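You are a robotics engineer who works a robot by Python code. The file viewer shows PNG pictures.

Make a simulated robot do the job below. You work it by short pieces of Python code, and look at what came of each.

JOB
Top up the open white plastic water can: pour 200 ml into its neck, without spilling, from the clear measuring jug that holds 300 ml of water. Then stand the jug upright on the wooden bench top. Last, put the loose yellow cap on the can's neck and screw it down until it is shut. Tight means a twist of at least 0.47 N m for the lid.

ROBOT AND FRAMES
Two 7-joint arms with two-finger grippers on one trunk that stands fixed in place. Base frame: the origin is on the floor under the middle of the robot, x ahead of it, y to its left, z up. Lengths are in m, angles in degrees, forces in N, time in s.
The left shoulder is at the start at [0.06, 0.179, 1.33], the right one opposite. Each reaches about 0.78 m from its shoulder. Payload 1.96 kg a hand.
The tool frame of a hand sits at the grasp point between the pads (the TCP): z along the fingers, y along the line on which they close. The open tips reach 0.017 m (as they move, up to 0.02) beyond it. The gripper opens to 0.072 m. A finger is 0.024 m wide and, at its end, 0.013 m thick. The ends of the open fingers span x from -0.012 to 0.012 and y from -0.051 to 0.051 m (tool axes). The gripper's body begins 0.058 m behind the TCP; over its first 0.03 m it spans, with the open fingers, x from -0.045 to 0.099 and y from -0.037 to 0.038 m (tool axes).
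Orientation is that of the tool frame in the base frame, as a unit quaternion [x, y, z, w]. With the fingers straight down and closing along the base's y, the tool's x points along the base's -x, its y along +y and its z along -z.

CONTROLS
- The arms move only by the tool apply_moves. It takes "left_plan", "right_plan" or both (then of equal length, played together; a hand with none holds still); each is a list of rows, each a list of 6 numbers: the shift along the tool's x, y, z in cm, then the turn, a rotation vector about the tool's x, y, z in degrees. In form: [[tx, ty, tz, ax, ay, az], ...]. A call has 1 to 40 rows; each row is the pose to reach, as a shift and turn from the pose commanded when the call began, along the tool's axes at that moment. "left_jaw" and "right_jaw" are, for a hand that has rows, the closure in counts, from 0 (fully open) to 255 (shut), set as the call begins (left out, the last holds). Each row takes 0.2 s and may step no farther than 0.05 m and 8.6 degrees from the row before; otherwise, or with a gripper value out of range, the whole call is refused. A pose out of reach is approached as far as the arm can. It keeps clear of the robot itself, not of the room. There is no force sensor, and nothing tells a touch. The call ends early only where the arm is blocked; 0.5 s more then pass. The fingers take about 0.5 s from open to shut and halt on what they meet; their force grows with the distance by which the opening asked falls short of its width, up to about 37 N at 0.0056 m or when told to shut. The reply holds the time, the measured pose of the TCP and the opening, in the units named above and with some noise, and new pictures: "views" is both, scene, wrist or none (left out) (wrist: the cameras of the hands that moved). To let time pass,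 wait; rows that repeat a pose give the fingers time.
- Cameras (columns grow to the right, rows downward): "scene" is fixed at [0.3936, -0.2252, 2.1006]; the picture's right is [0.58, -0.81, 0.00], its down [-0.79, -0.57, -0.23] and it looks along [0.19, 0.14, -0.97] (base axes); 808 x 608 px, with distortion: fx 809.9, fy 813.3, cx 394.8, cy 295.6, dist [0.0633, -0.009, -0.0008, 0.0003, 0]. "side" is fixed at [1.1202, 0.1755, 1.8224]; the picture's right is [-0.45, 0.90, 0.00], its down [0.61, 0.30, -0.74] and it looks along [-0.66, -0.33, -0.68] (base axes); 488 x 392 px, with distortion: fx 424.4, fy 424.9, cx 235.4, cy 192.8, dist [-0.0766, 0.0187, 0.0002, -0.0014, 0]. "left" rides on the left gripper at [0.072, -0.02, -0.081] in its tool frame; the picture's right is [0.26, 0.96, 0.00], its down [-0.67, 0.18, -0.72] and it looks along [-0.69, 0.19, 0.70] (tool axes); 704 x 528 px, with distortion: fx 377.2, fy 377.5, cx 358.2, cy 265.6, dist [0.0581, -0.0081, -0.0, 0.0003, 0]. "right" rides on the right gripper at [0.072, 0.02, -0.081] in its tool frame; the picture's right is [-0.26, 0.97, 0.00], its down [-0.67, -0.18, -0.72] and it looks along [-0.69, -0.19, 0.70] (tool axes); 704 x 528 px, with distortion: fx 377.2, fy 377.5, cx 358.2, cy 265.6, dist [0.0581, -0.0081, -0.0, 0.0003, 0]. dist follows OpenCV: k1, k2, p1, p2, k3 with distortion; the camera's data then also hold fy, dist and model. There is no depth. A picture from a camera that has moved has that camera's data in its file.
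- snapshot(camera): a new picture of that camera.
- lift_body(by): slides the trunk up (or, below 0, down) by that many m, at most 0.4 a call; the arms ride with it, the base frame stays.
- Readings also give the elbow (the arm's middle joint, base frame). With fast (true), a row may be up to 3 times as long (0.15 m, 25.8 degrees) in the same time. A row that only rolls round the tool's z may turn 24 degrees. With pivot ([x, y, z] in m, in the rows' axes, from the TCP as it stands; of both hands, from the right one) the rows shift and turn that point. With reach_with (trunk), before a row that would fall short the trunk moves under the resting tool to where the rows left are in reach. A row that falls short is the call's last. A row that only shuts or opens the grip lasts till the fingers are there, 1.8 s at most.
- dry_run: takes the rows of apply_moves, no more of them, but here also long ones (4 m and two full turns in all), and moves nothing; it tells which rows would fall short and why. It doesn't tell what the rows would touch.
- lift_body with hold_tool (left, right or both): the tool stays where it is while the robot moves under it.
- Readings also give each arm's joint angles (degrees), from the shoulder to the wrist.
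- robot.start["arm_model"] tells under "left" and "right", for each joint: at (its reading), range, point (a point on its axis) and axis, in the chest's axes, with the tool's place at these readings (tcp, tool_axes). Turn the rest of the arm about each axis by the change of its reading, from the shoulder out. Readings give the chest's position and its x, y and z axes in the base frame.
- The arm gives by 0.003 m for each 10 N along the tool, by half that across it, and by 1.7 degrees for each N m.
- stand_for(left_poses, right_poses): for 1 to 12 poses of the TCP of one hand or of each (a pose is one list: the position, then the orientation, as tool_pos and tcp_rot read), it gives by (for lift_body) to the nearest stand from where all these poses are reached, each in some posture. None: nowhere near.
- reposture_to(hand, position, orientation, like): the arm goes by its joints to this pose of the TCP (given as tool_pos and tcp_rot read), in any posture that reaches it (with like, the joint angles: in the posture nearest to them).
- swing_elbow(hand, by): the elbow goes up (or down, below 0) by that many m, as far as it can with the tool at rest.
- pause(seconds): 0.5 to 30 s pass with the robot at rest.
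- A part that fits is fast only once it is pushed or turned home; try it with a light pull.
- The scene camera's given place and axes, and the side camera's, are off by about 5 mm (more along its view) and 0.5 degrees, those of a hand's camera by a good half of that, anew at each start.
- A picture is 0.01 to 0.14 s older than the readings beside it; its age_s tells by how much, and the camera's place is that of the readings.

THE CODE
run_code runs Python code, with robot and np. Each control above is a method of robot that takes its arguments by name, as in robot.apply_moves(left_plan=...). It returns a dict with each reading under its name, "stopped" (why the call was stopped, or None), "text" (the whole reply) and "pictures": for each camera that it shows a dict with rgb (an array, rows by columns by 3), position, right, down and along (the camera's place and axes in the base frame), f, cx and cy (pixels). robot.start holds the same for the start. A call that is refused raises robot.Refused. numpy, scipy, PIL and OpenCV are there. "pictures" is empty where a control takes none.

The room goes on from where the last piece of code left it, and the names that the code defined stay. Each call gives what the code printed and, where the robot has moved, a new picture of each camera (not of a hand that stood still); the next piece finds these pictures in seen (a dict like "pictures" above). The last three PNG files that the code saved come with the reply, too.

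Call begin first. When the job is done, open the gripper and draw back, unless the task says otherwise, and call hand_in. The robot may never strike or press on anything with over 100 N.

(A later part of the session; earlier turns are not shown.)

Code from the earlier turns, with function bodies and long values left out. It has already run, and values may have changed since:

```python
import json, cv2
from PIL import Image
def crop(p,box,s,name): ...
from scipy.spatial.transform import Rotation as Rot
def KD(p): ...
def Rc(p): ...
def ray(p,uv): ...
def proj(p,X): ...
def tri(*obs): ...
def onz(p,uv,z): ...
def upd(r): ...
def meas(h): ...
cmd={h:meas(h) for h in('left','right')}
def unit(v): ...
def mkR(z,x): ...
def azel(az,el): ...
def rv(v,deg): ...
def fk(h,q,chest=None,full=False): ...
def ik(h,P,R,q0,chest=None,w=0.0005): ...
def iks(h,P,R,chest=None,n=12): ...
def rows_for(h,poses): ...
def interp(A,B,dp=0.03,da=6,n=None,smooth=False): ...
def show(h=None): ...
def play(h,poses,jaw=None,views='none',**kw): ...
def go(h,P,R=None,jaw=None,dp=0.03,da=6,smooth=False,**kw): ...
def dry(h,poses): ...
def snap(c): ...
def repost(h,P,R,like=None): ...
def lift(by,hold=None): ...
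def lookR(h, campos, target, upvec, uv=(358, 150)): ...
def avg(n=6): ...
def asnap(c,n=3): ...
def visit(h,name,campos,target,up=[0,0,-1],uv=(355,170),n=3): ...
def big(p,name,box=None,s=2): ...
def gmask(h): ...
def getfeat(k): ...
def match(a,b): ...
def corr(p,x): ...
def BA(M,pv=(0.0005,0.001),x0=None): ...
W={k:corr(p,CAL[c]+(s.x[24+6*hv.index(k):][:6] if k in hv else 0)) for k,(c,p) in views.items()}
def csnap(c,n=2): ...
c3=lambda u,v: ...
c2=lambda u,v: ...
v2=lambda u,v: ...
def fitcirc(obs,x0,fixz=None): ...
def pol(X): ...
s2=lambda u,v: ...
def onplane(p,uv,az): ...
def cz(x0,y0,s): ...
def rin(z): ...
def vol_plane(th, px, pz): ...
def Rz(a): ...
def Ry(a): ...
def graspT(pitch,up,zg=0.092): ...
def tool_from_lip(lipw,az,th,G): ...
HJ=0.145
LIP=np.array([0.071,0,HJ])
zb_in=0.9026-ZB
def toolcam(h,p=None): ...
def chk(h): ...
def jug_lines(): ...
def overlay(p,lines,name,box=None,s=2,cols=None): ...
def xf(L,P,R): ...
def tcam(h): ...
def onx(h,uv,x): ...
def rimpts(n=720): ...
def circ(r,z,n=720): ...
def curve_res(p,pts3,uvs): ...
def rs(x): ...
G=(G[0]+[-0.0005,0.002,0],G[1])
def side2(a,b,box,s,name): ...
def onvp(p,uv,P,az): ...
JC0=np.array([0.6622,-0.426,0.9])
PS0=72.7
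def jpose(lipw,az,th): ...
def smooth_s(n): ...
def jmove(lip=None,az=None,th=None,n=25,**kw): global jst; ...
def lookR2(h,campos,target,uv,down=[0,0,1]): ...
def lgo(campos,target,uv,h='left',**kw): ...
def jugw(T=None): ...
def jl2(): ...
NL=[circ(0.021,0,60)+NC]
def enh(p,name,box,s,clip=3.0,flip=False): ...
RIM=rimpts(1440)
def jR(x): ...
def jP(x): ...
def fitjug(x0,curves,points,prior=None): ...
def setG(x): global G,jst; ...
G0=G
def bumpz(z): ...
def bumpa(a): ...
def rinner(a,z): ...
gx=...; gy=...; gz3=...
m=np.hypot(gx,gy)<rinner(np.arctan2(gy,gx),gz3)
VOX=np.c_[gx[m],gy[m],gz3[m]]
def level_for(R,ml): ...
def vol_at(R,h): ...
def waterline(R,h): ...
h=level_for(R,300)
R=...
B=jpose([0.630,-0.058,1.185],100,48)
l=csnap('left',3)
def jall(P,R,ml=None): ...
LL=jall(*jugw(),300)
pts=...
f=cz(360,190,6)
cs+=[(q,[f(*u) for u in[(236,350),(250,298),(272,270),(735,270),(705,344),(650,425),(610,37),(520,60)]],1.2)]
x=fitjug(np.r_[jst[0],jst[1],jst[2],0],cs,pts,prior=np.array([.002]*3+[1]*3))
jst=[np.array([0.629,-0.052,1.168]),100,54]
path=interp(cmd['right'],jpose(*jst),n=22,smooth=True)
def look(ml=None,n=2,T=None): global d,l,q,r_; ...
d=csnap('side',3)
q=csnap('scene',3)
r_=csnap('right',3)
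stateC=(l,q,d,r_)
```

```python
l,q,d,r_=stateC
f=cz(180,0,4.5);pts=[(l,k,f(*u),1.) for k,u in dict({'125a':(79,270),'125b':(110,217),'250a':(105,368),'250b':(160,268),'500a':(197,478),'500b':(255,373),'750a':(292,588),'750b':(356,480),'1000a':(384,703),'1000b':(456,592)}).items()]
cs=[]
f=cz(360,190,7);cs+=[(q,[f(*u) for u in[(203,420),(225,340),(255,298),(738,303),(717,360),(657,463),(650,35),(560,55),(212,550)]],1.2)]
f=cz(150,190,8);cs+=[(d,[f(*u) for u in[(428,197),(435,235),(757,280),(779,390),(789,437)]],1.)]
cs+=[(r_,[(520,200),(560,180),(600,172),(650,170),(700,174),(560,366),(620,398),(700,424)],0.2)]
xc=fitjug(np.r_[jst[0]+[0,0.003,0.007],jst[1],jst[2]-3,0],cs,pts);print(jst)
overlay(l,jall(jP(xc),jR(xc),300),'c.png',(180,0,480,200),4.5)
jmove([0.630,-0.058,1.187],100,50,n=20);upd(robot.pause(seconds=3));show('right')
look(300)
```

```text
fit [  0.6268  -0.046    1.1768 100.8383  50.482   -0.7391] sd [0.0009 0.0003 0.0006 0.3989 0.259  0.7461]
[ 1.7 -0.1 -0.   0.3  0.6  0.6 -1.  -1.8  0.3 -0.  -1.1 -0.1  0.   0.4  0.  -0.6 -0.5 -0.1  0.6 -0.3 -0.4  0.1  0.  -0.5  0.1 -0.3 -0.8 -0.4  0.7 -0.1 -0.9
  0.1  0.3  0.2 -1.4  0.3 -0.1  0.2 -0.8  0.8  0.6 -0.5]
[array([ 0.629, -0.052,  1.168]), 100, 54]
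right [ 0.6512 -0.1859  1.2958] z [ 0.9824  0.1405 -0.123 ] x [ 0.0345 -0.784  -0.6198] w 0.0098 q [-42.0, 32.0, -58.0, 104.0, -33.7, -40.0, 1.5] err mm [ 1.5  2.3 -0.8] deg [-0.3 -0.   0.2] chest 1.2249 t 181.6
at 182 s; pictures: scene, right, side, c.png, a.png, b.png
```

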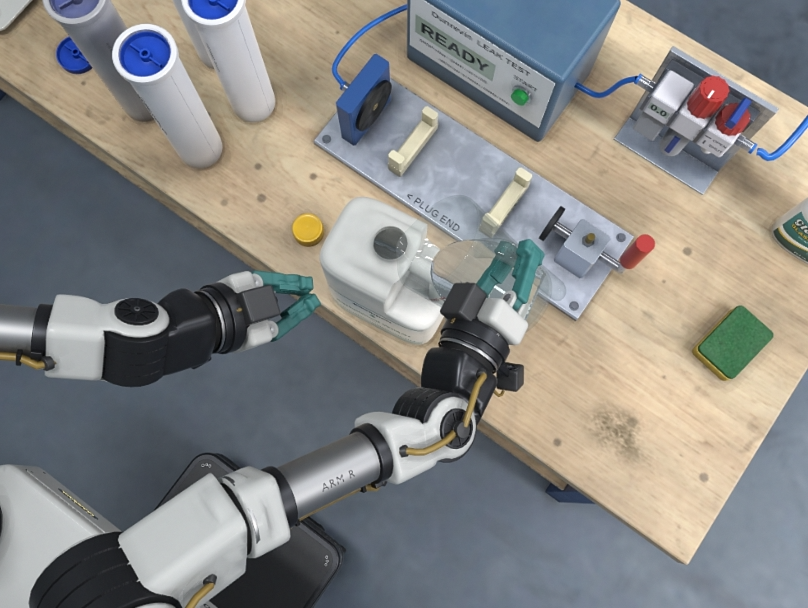

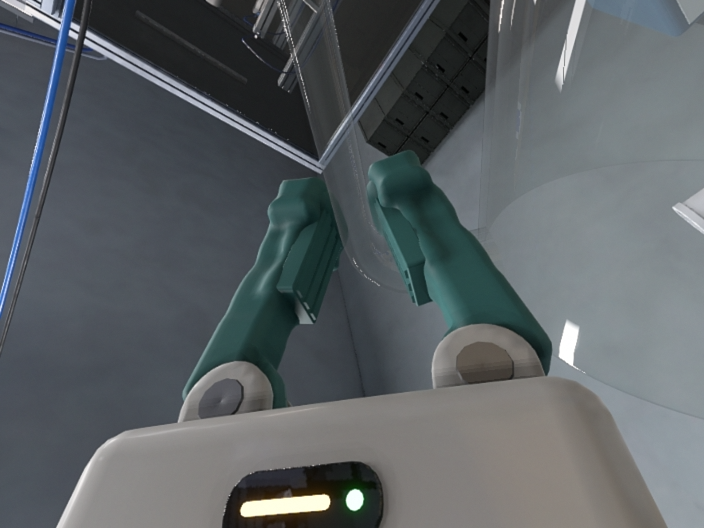

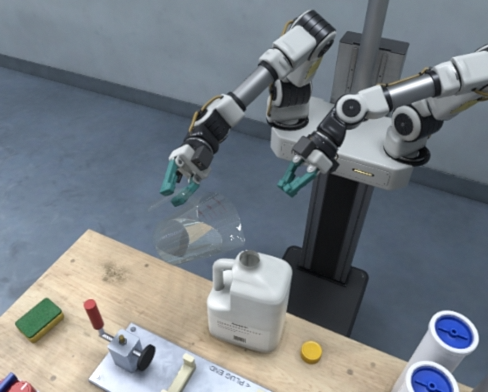

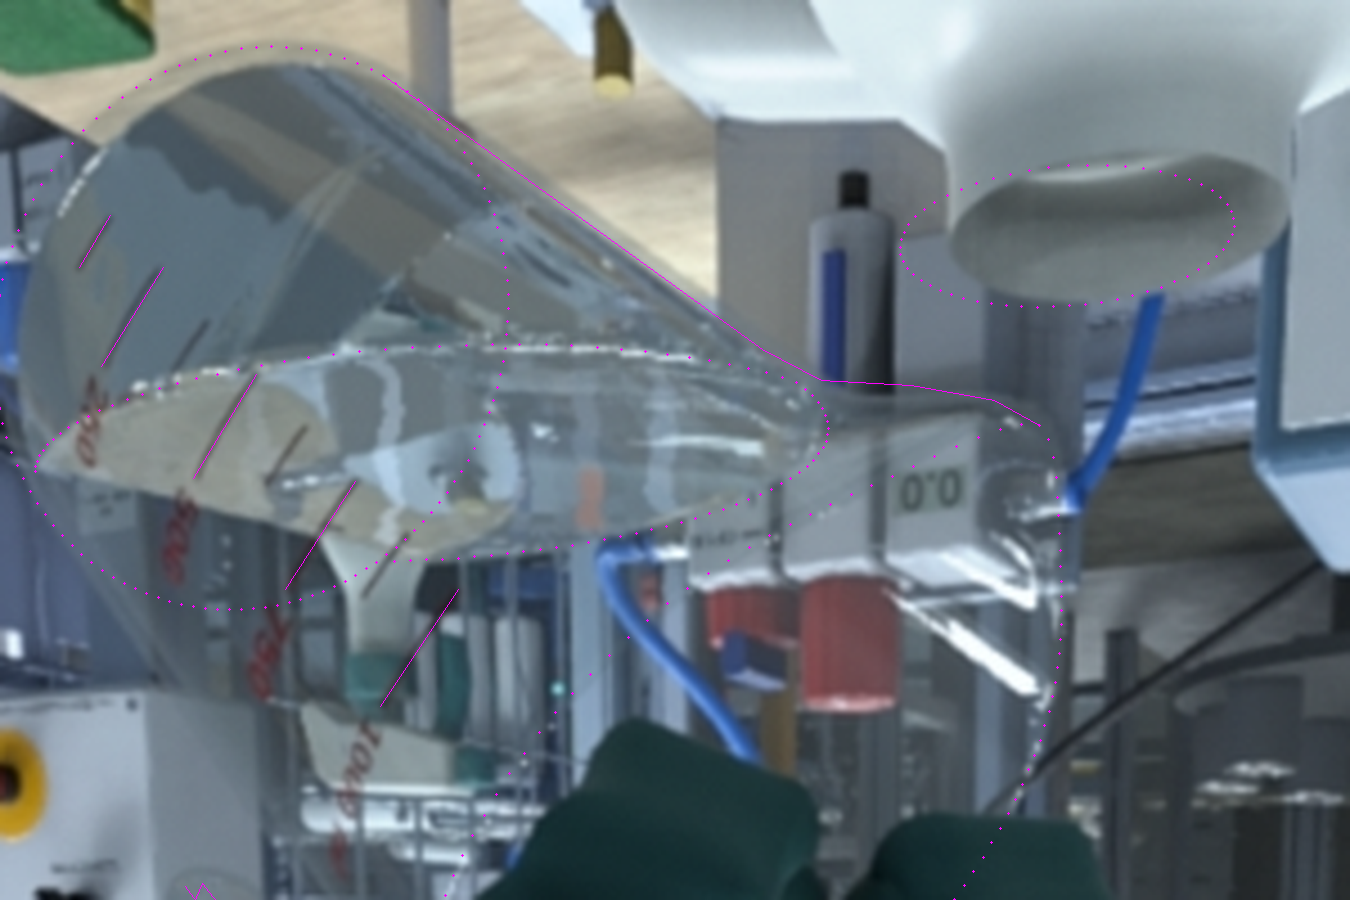

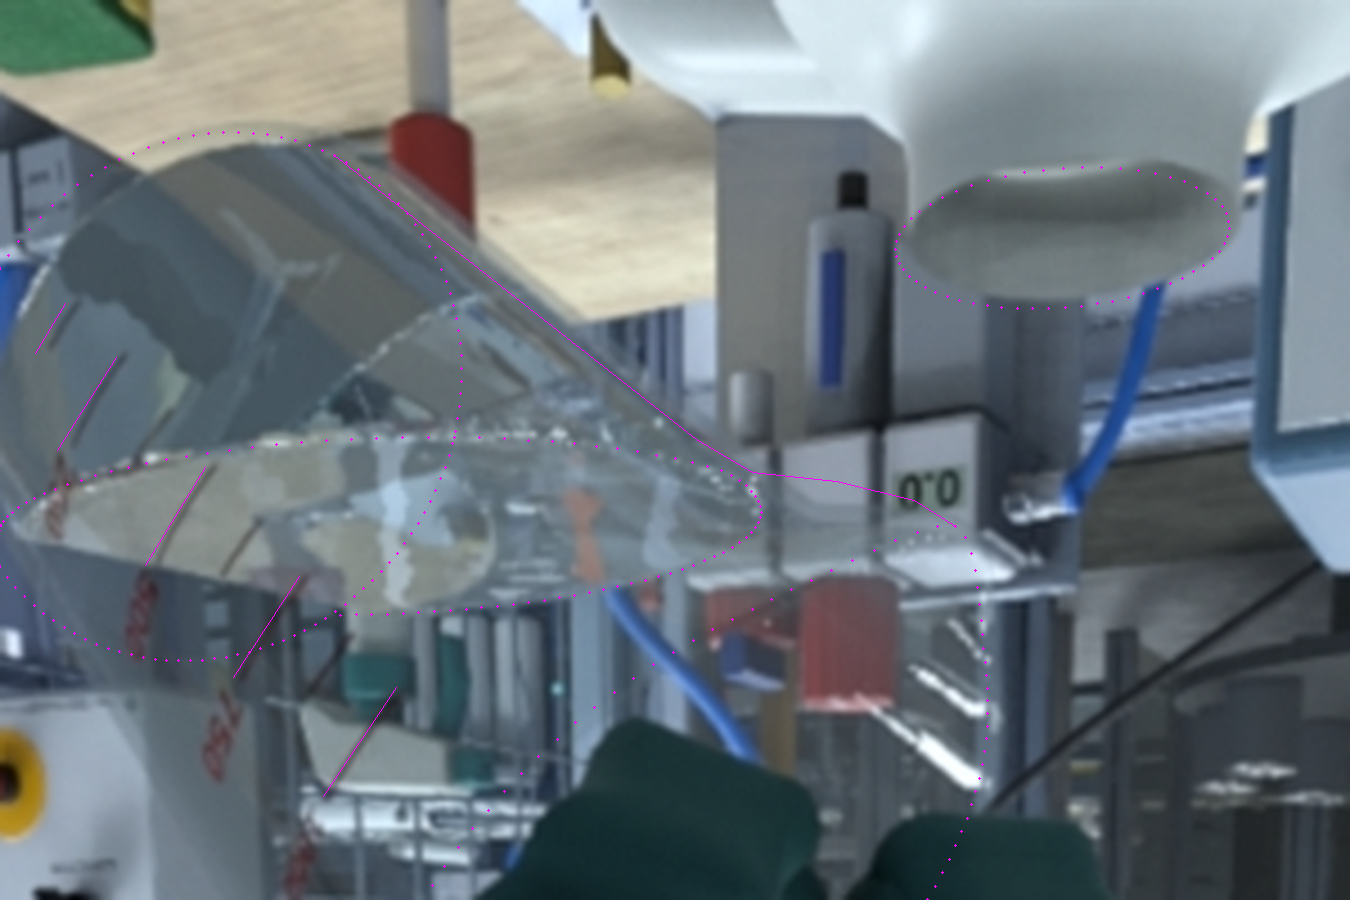

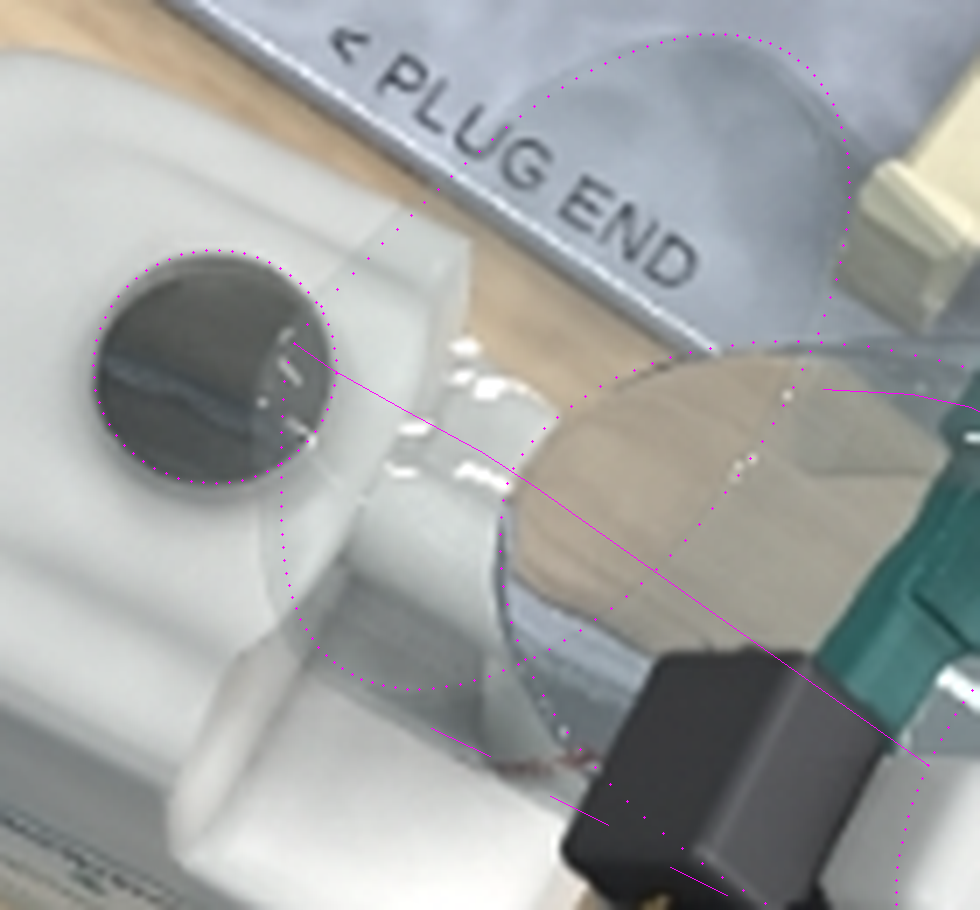

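```python
from scipy.ndimage import map_coordinates,gaussian_filter
from scipy.optimize import minimize
def redness(p):
    a=p['rgb'].astype(float);return np.clip((a[...,0]-0.5*(a[...,1]+a[...,2]))/(a.mean(2)+25),-1,1)
def rmark(z): return 0.0527+(z-0.036)*(0.059-0.0527)/(0.1213-0.036)
def hitcone(p,uv,P,R,rf=rmark):
    o,dv=ray(p,uv);o=R.T@(o-P);dv=R.T@dv;t=np.linspace(0.05,0.5,4500);X=o+t[:,None]*dv;e=np.hypot(X[:,0],X[:,1])-rf(X[:,2]);i=np.where(e<0)[0]
    return None if len(i)==0 else X[i[0]]
rd=redness(W['V2']);rd=rd-cv2.medianBlur(rd.astype(np.float32),5) *0
a=W['V2']['rgb'].astype(float);mk=(a[...,0]>1.55*a[...,1])&(a[...,0]>1.4*a[...,2])&(a[...,0]>55)&(a[...,0]<140)&(a[...,1]<1.35*a[...,2])
mk[:80]=0;mk[355:]=0;mk[:,:215]=0;mk[:,365:]=0
vv,uu=np.nonzero(mk);RP=[hitcone(W['V2'],(float(u),float(v)),JC0,Rz(PS0)) for u,v in zip(uu,vv)];RP=np.array([x for x in RP if x is not None])
zm=np.array([0.0197,0.036,0.0515,0.0666,0.081,0.0946,0.108,0.1213]);az_=np.degrees(np.arctan2(RP[:,1],RP[:,0]))
RP=RP[(np.abs(RP[:,2][:,None]-zm).min(1)<0.004)&(az_>66)];print(len(RP))
def rim_right(p,P,R,half=9):
    # edge points of the rim in the right hand's picture, sought along the normals
    g=gaussian_filter(p['rgb'].astype(float).mean(2),0.8);X=RIM[::6]@R.T+P;c=(X-p['position'])@Rc(p);X=X[(c[:,2]>0.01)&(np.hypot(c[:,0],c[:,1])<1.3*c[:,2])]
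    U=proj(p,X);out=[]
    for i in range(1,len(U)-1):
        u=U[i];t=U[i+1]-U[i-1]
        if np.linalg.norm(t)>60:continue
        t=unit(t);n=np.array([-t[1],t[0]])
        if not((505<u[0]<698 and 100<u[1]<260) or (600<u[0]<698 and 340<u[1]<470)):continue
        s=np.arange(-half,half+.01,0.25);pr=np.mean([map_coordinates(g,[(u+k*t)[1]+s*n[1],(u+k*t)[0]+s*n[0]],order=1,mode='nearest') for k in range(-4,5)],0)
        gr=np.abs(np.gradient(pr));j=np.argmax(gr)
        if 2<j<len(s)-3 and gr[j]>0.25:out.append(u+s[j]*n)
    return out
def track(l,r_=None,extra=(),verbose=True,x0=None):
    Pt,Rt=cmd['right'];P1,R1=jugw()
    def pose(x):
        dR=Rot.from_rotvec(np.radians(x[:3])).as_matrix();return Pt+dR@(P1-Pt)+x[3:]*0.001,dR@R1
    rd=redness(l);rd=np.clip(rd-cv2.medianBlur(np.clip(rd*127+128,0,255).astype(np.uint8),11)/127.+128/127.,0,0.25);x=np.zeros(6) if x0 is None else x0
    for sg,half in[(3,14),(1.5,6),(0.7,4)]:
        im=gaussian_filter(rd,sg);im/=np.percentile(map_coordinates(im,proj(l,RP@pose(x)[1].T+pose(x)[0]).T[::-1],order=1),90)+1e-6
        ru=rim_right(r_,*pose(x),half) if r_ is not None else []
        def cost(x):
            P,R=pose(x);U=proj(l,RP@R.T+P);c=-60*map_coordinates(im,U.T[::-1],order=3 if sg<1 else 1,prefilter=False).mean()
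            if len(ru):e=curve_res(r_,RIM[np.abs(np.arange(1440)-720)>170]@R.T+P,ru)/3;c+=np.log1p(e**2/2).mean()*5
            for p,uv,w in extra:e=curve_res(p,RIM@R.T+P,uv)*w;c+=np.log1p(e**2/2).sum()
            return c+0.5*((x[:3]/2)**2).sum()+0.5*((x[3:]/1.0)**2).sum()
        x=minimize(cost,x,method='BFGS',options=dict(eps=0.01,maxiter=40)).x
    P,R=pose(x);lip=P+R@LIP;zx=R[:,2];az=np.degrees(np.arctan2(zx[1],zx[0]));th=np.degrees(np.arccos(zx[2]));tw=np.degrees(Rot.from_matrix((Rz(az)@Ry(th)).T@R).as_rotvec()[2])
    X=np.r_[lip,az,th,tw]
    if verbose:print('tracked',X,'delta',np.round(x,2),'rim pts',len(ru),'nominal',jst)
    return X
r_=csnap('right',2);l=csnap('left',2);q=csnap('scene',2)
x=track(l,r_)
LL=jall(jP(x),jR(x),300);overlay(l,LL,'a.png',(180,0,480,200),4.5);overlay(q,LL,'b.png',(360,190,500,320),7);overlay(r_,LL[:1],'c.png',(400,100,704,450),2.5)
```

```text
321
tracked [  0.6266  -0.0545   1.1912 101.9453  48.2846  -0.6894] delta [ 1.78 -0.19  1.49 -0.35  0.66  0.15] rim pts 61 nominal [array([ 0.63 , -0.058,  1.187]), 100, 50]
at 182 s; pictures: a.png, b.png, c.png
```

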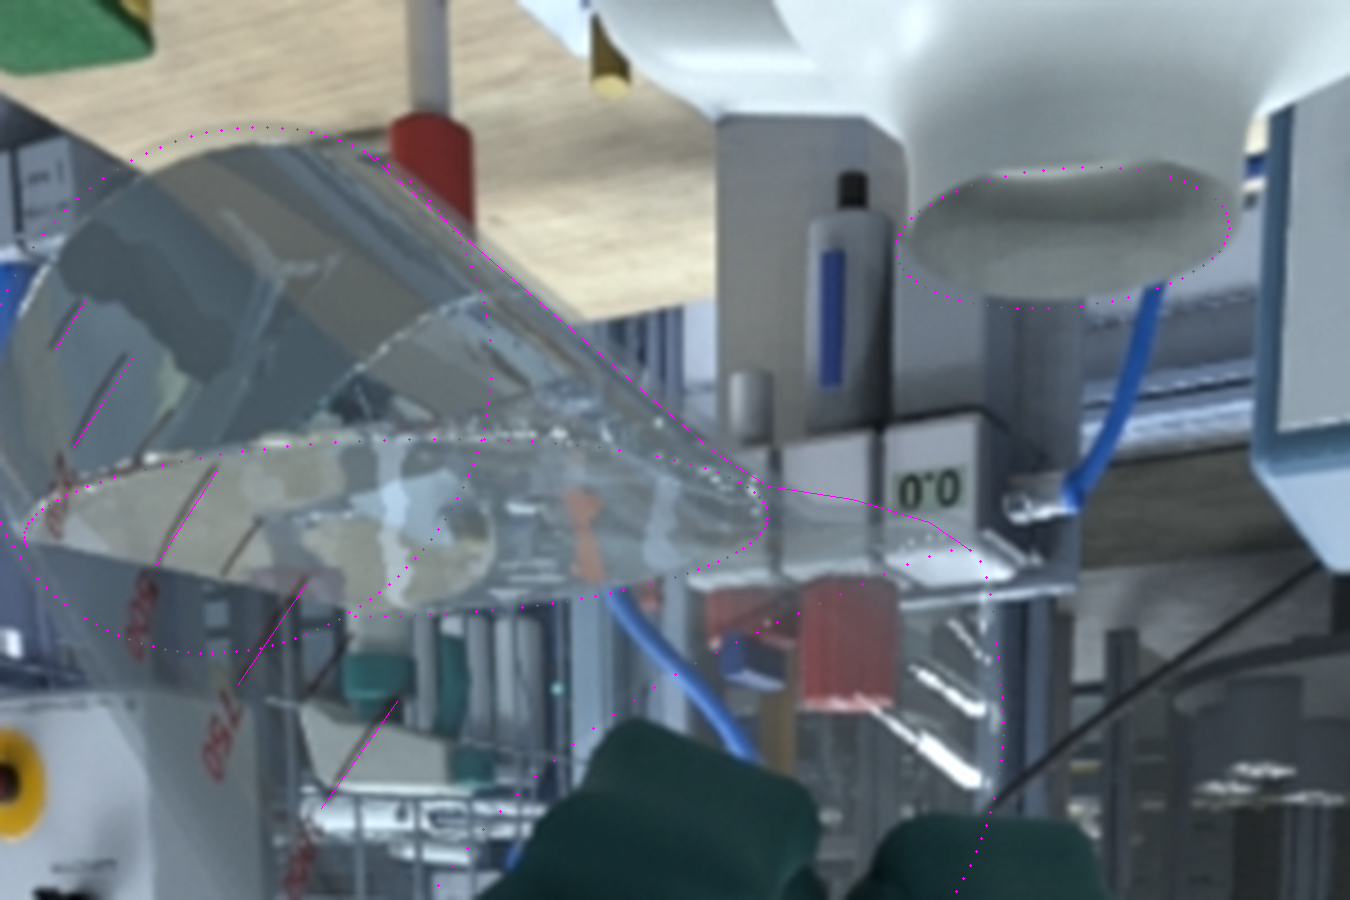

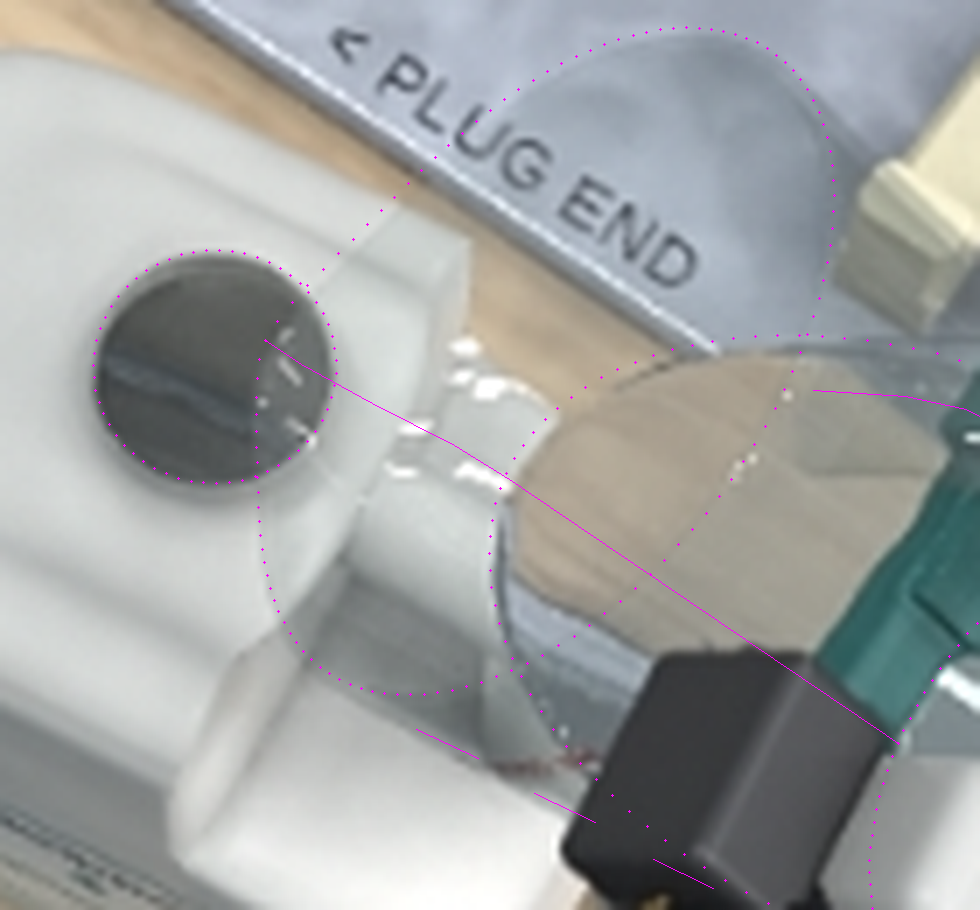

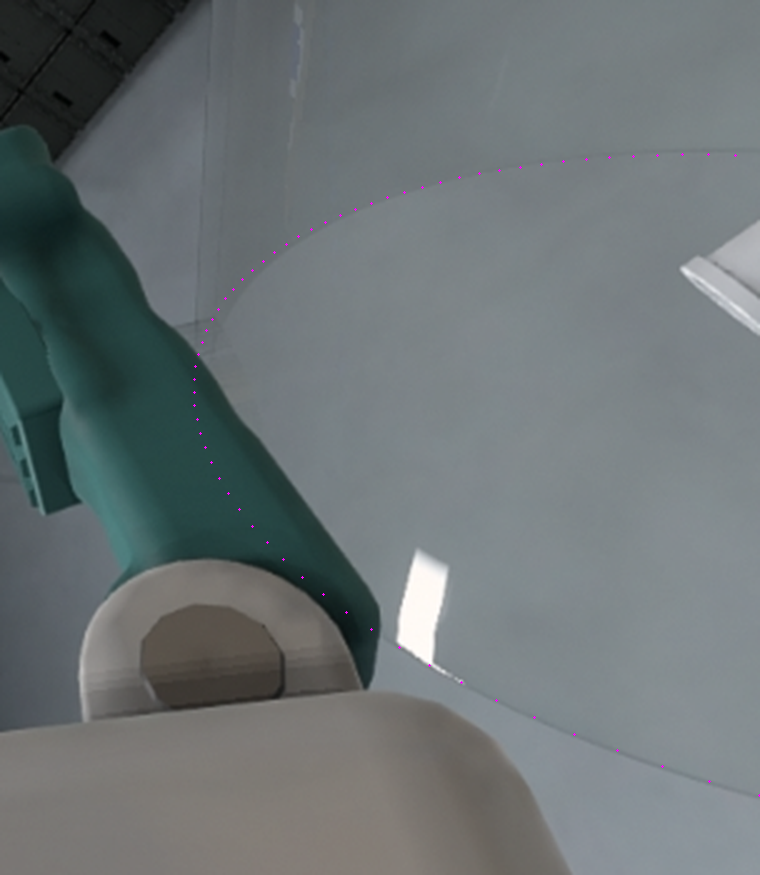

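```python
setG(np.array([0.628,-0.056,1.1895,101,48.9,0.]))
jmove([0.6283,-0.0515,1.182],100,55,n=22);upd(robot.pause(seconds=3));show('right')
def look2(ml,n=2,tr=True):
    global l,q,r_,x
    r_=csnap('right',1);l=csnap('left',n);q=csnap('scene',n)
    x=track(l,r_) if tr else np.r_[jst[0],jst[1],jst[2],0]
    LL=jall(jP(x),jR(x),ml);overlay(l,LL,'a.png',(180,0,480,200),4.5);overlay(q,LL,'b.png',(360,190,500,320),7)
look2(300)
```

```text
G [-0.0978  0.0039  0.1145] [2.8596 1.855  3.512 ]
right [ 0.6463 -0.1705  1.3034] z [ 0.987   0.1115 -0.1159] x [ 0.032  -0.8422 -0.5382] w 0.0093 q [-48.1, 31.7, -61.6, 105.4, -29.1, -36.9, -6.5] err mm [0.7 1.6 0.6] deg [ 0.  -0.   0.2] chest 1.2249 t 189.2
tracked [  0.6271  -0.0491   1.1835 101.1532  54.3612  -0.7029] delta [ 0.73 -0.45  0.75 -0.58  1.05  0.1 ] rim pts 56 nominal [array([ 0.6283, -0.0515,  1.182 ]), 100, 55]
at 189 s; pictures: scene, right, side, a.png, b.png
```

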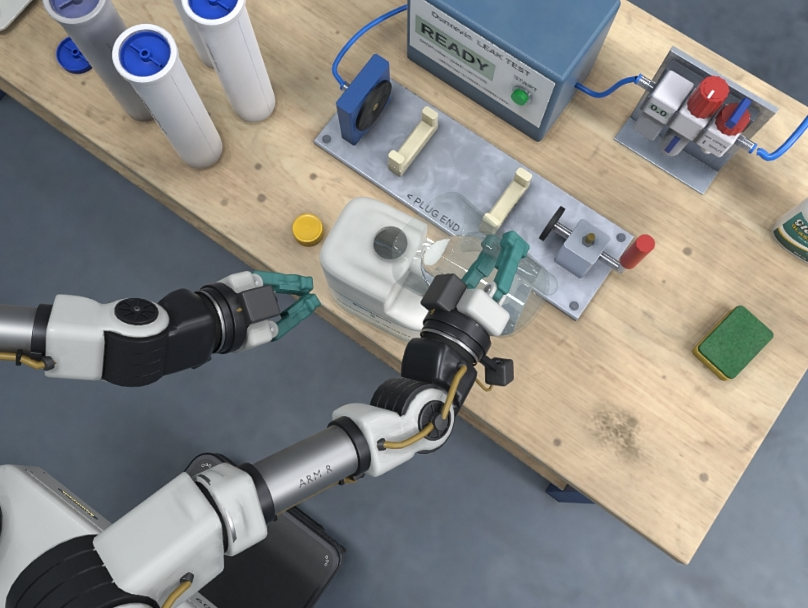

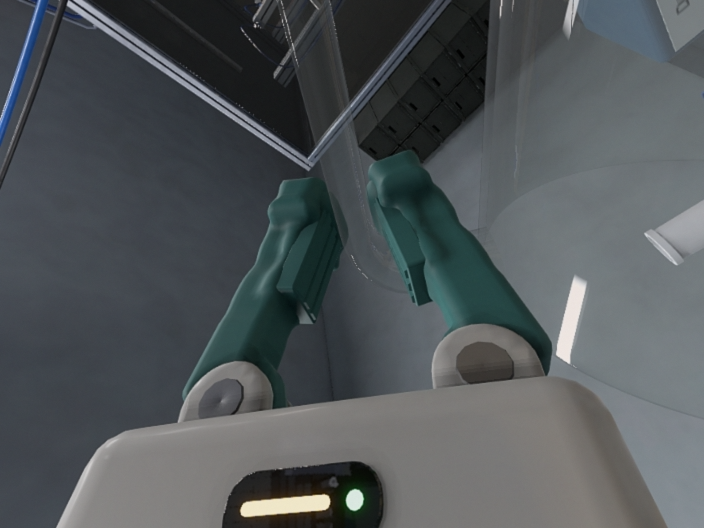

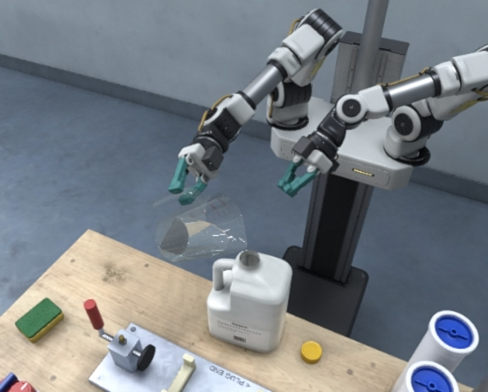

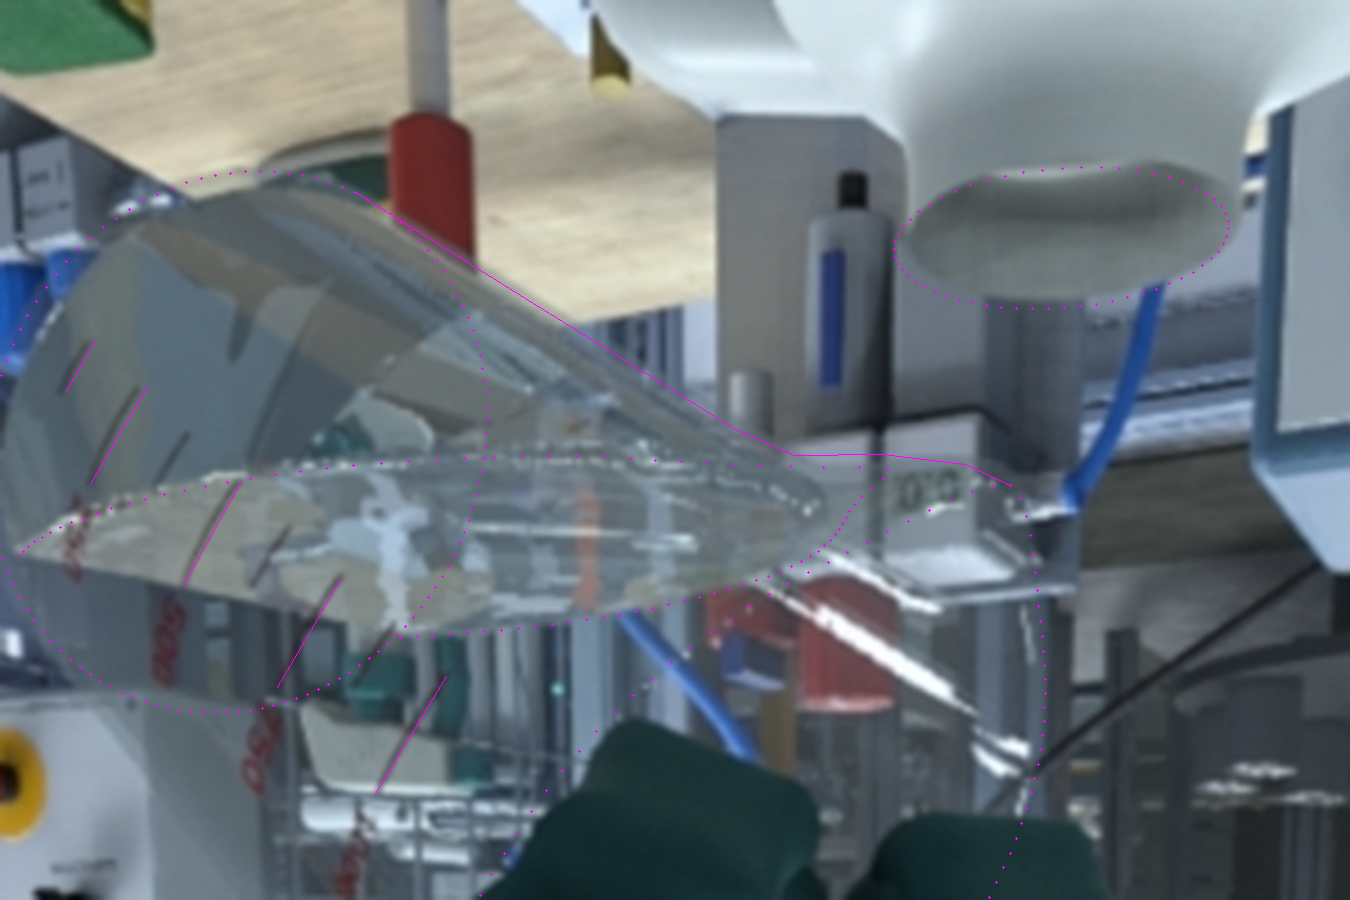

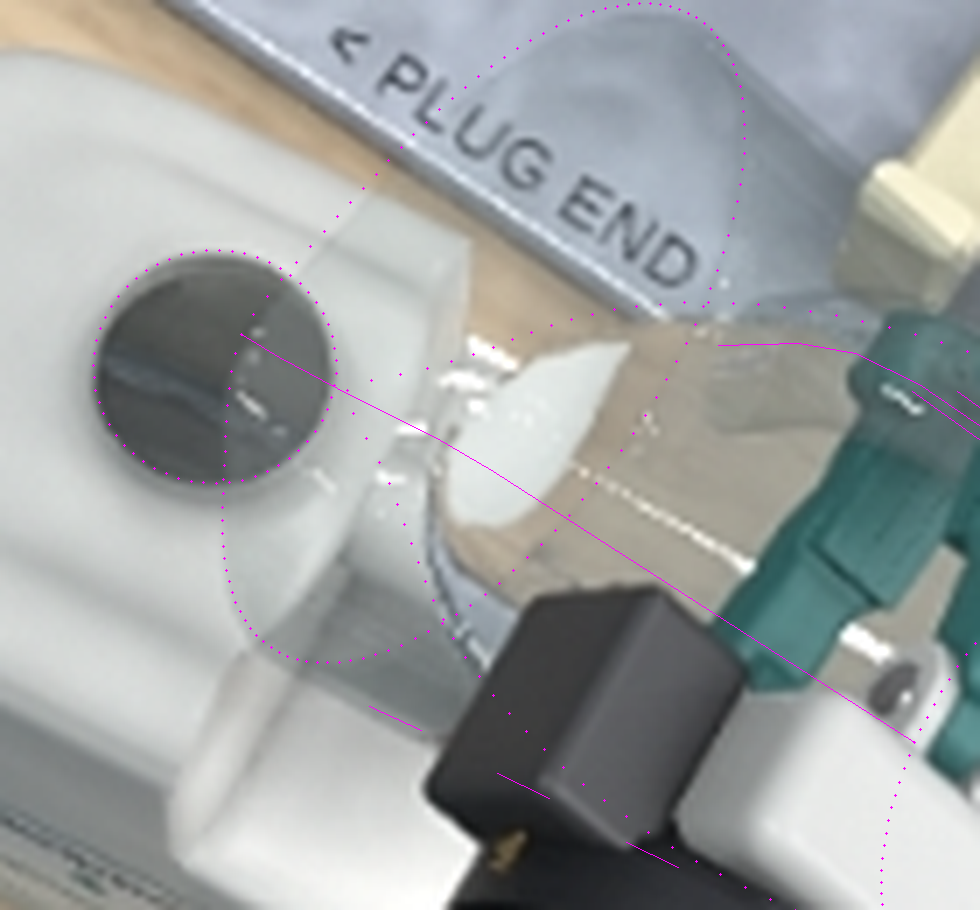

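```python
setG(np.array([0.6275,-0.0497,1.183,100.6,54.6,0.]))
def burst(n=3,box=(300,0,480,150),s=4,name='c.png'):
    ims=[]
    for i in range(n):
        p=snap('left');ims.append(Image.fromarray(p['rgb'][::-1,::-1]).crop((704-box[2],528-box[3],704-box[0],528-box[1])))
    im=Image.new('RGB',(sum(i.width for i in ims),ims[0].height));[im.paste(k,(i*k.width,0)) for i,k in enumerate(ims)]
    im.resize((int(im.width*s),int(im.height*s)),Image.LANCZOS).save(name)
jmove([0.6281,-0.0502,1.181],100,59.5,n=25);burst(2,(330,0,480,150),5);upd(robot.pause(seconds=2));show('right')
look2(300)
```

```text
G [-0.0982  0.0047  0.1136] [3.3675 2.2311 3.1643]
right [ 0.6439 -0.1603  1.3115] z [ 0.9895  0.0931 -0.1106] x [ 0.0309 -0.8836 -0.4671] w 0.0093 q [-52.2, 31.8, -64.5, 105.7, -26.9, -34.8, -11.5] err mm [0.9 2.  0.6] deg [0.1 0.1 0.3] chest 1.2249 t 197.3
tracked [  0.6276  -0.0498   1.1805 100.3226  59.4172  -0.2947] delta [ 0.13 -0.24  0.17 -0.74  0.18 -0.71] rim pts 62 nominal [array([ 0.6281, -0.0502,  1.181 ]), 100, 59.5]
at 197 s; pictures: scene, right, side, c.png, a.png, b.png
```

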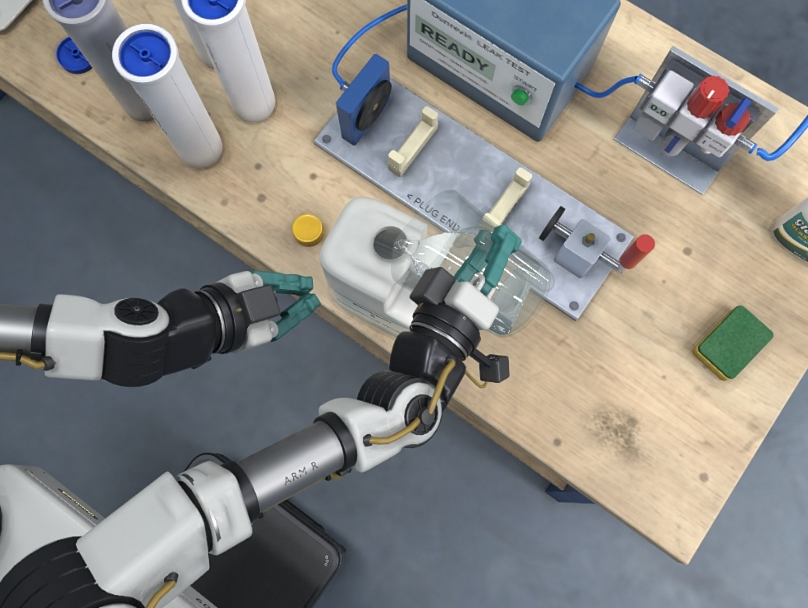

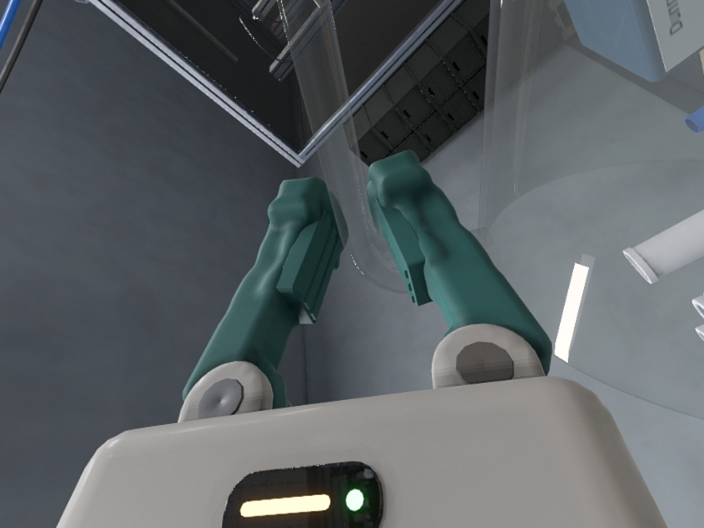

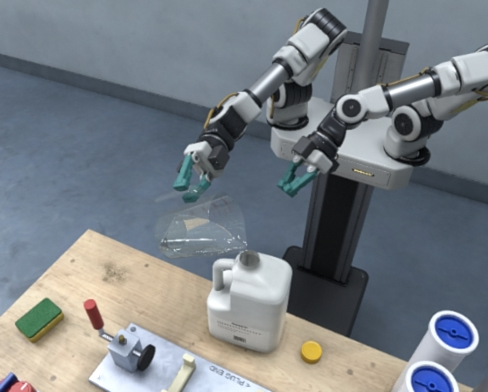

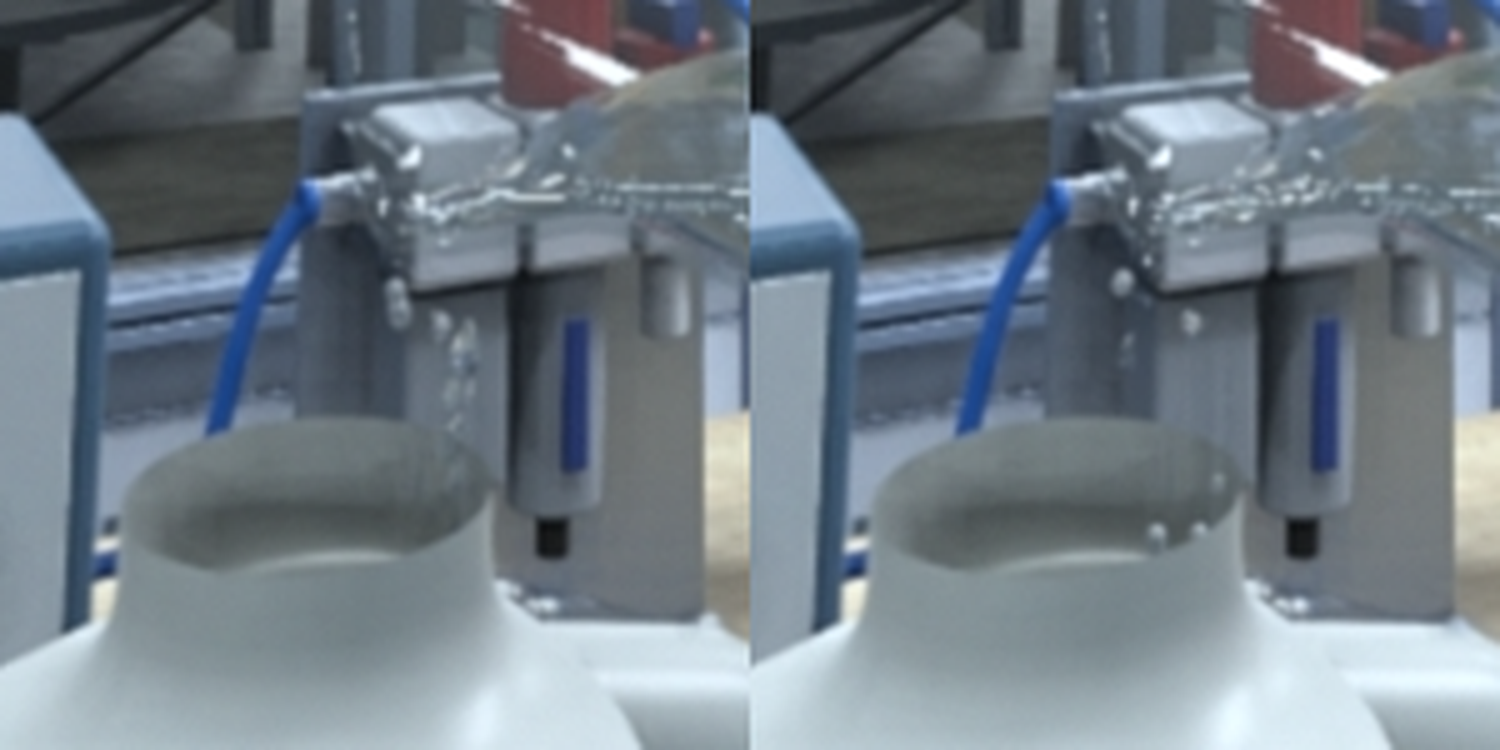

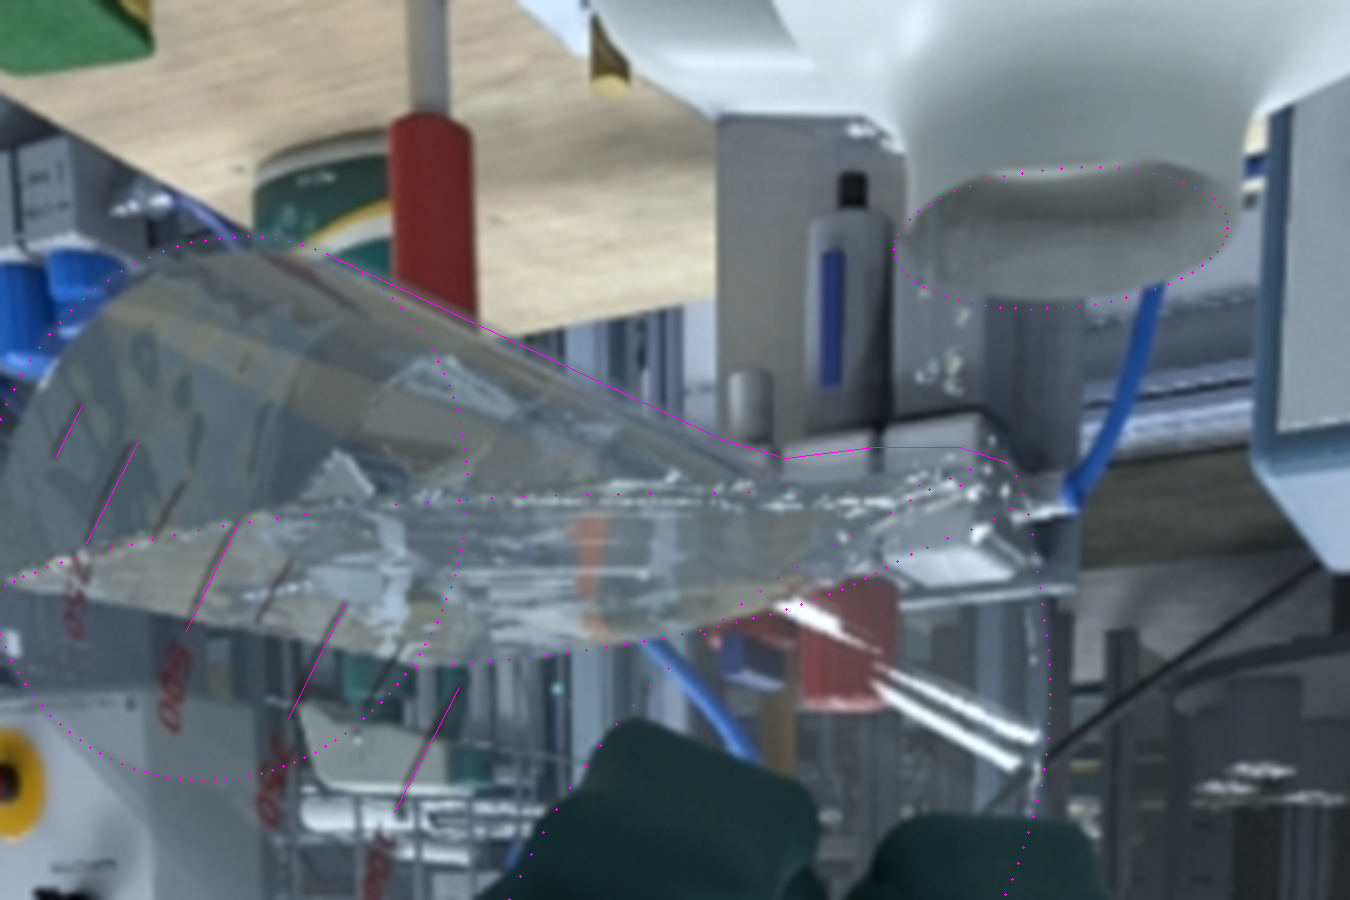

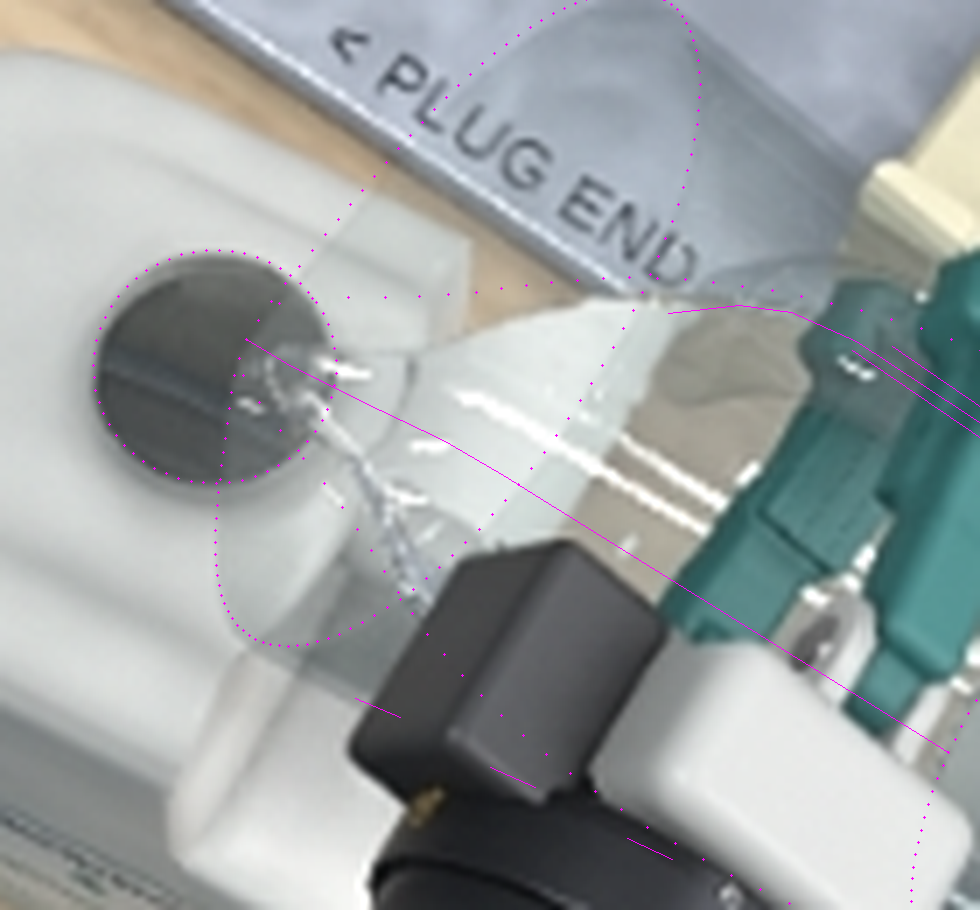

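```python
jmove([0.6273,-0.0440,1.1805],100,59.5,n=5)
burst(1,(330,0,480,150),5,'a.png')
jmove(None,100,61,n=8)
burst(3,(350,0,470,130),4.2,'c.png')
q=snap('scene');big(q,'b.png',(350,200,450,300),9);show('right')
```

```text
right [ 0.6416 -0.1508  1.3127] z [ 0.9899  0.089  -0.1104] x [ 0.0314 -0.8969 -0.4412] w 0.0093 q [-54.8, 31.9, -65.7, 106.1, -25.5, -33.6, -13.8] err mm [-0.   1.9 -0.6] deg [-0.   0.2  0.2] chest 1.2249 t 201.7
at 203 s; pictures: scene, right, side, a.png, c.png, b.png
```

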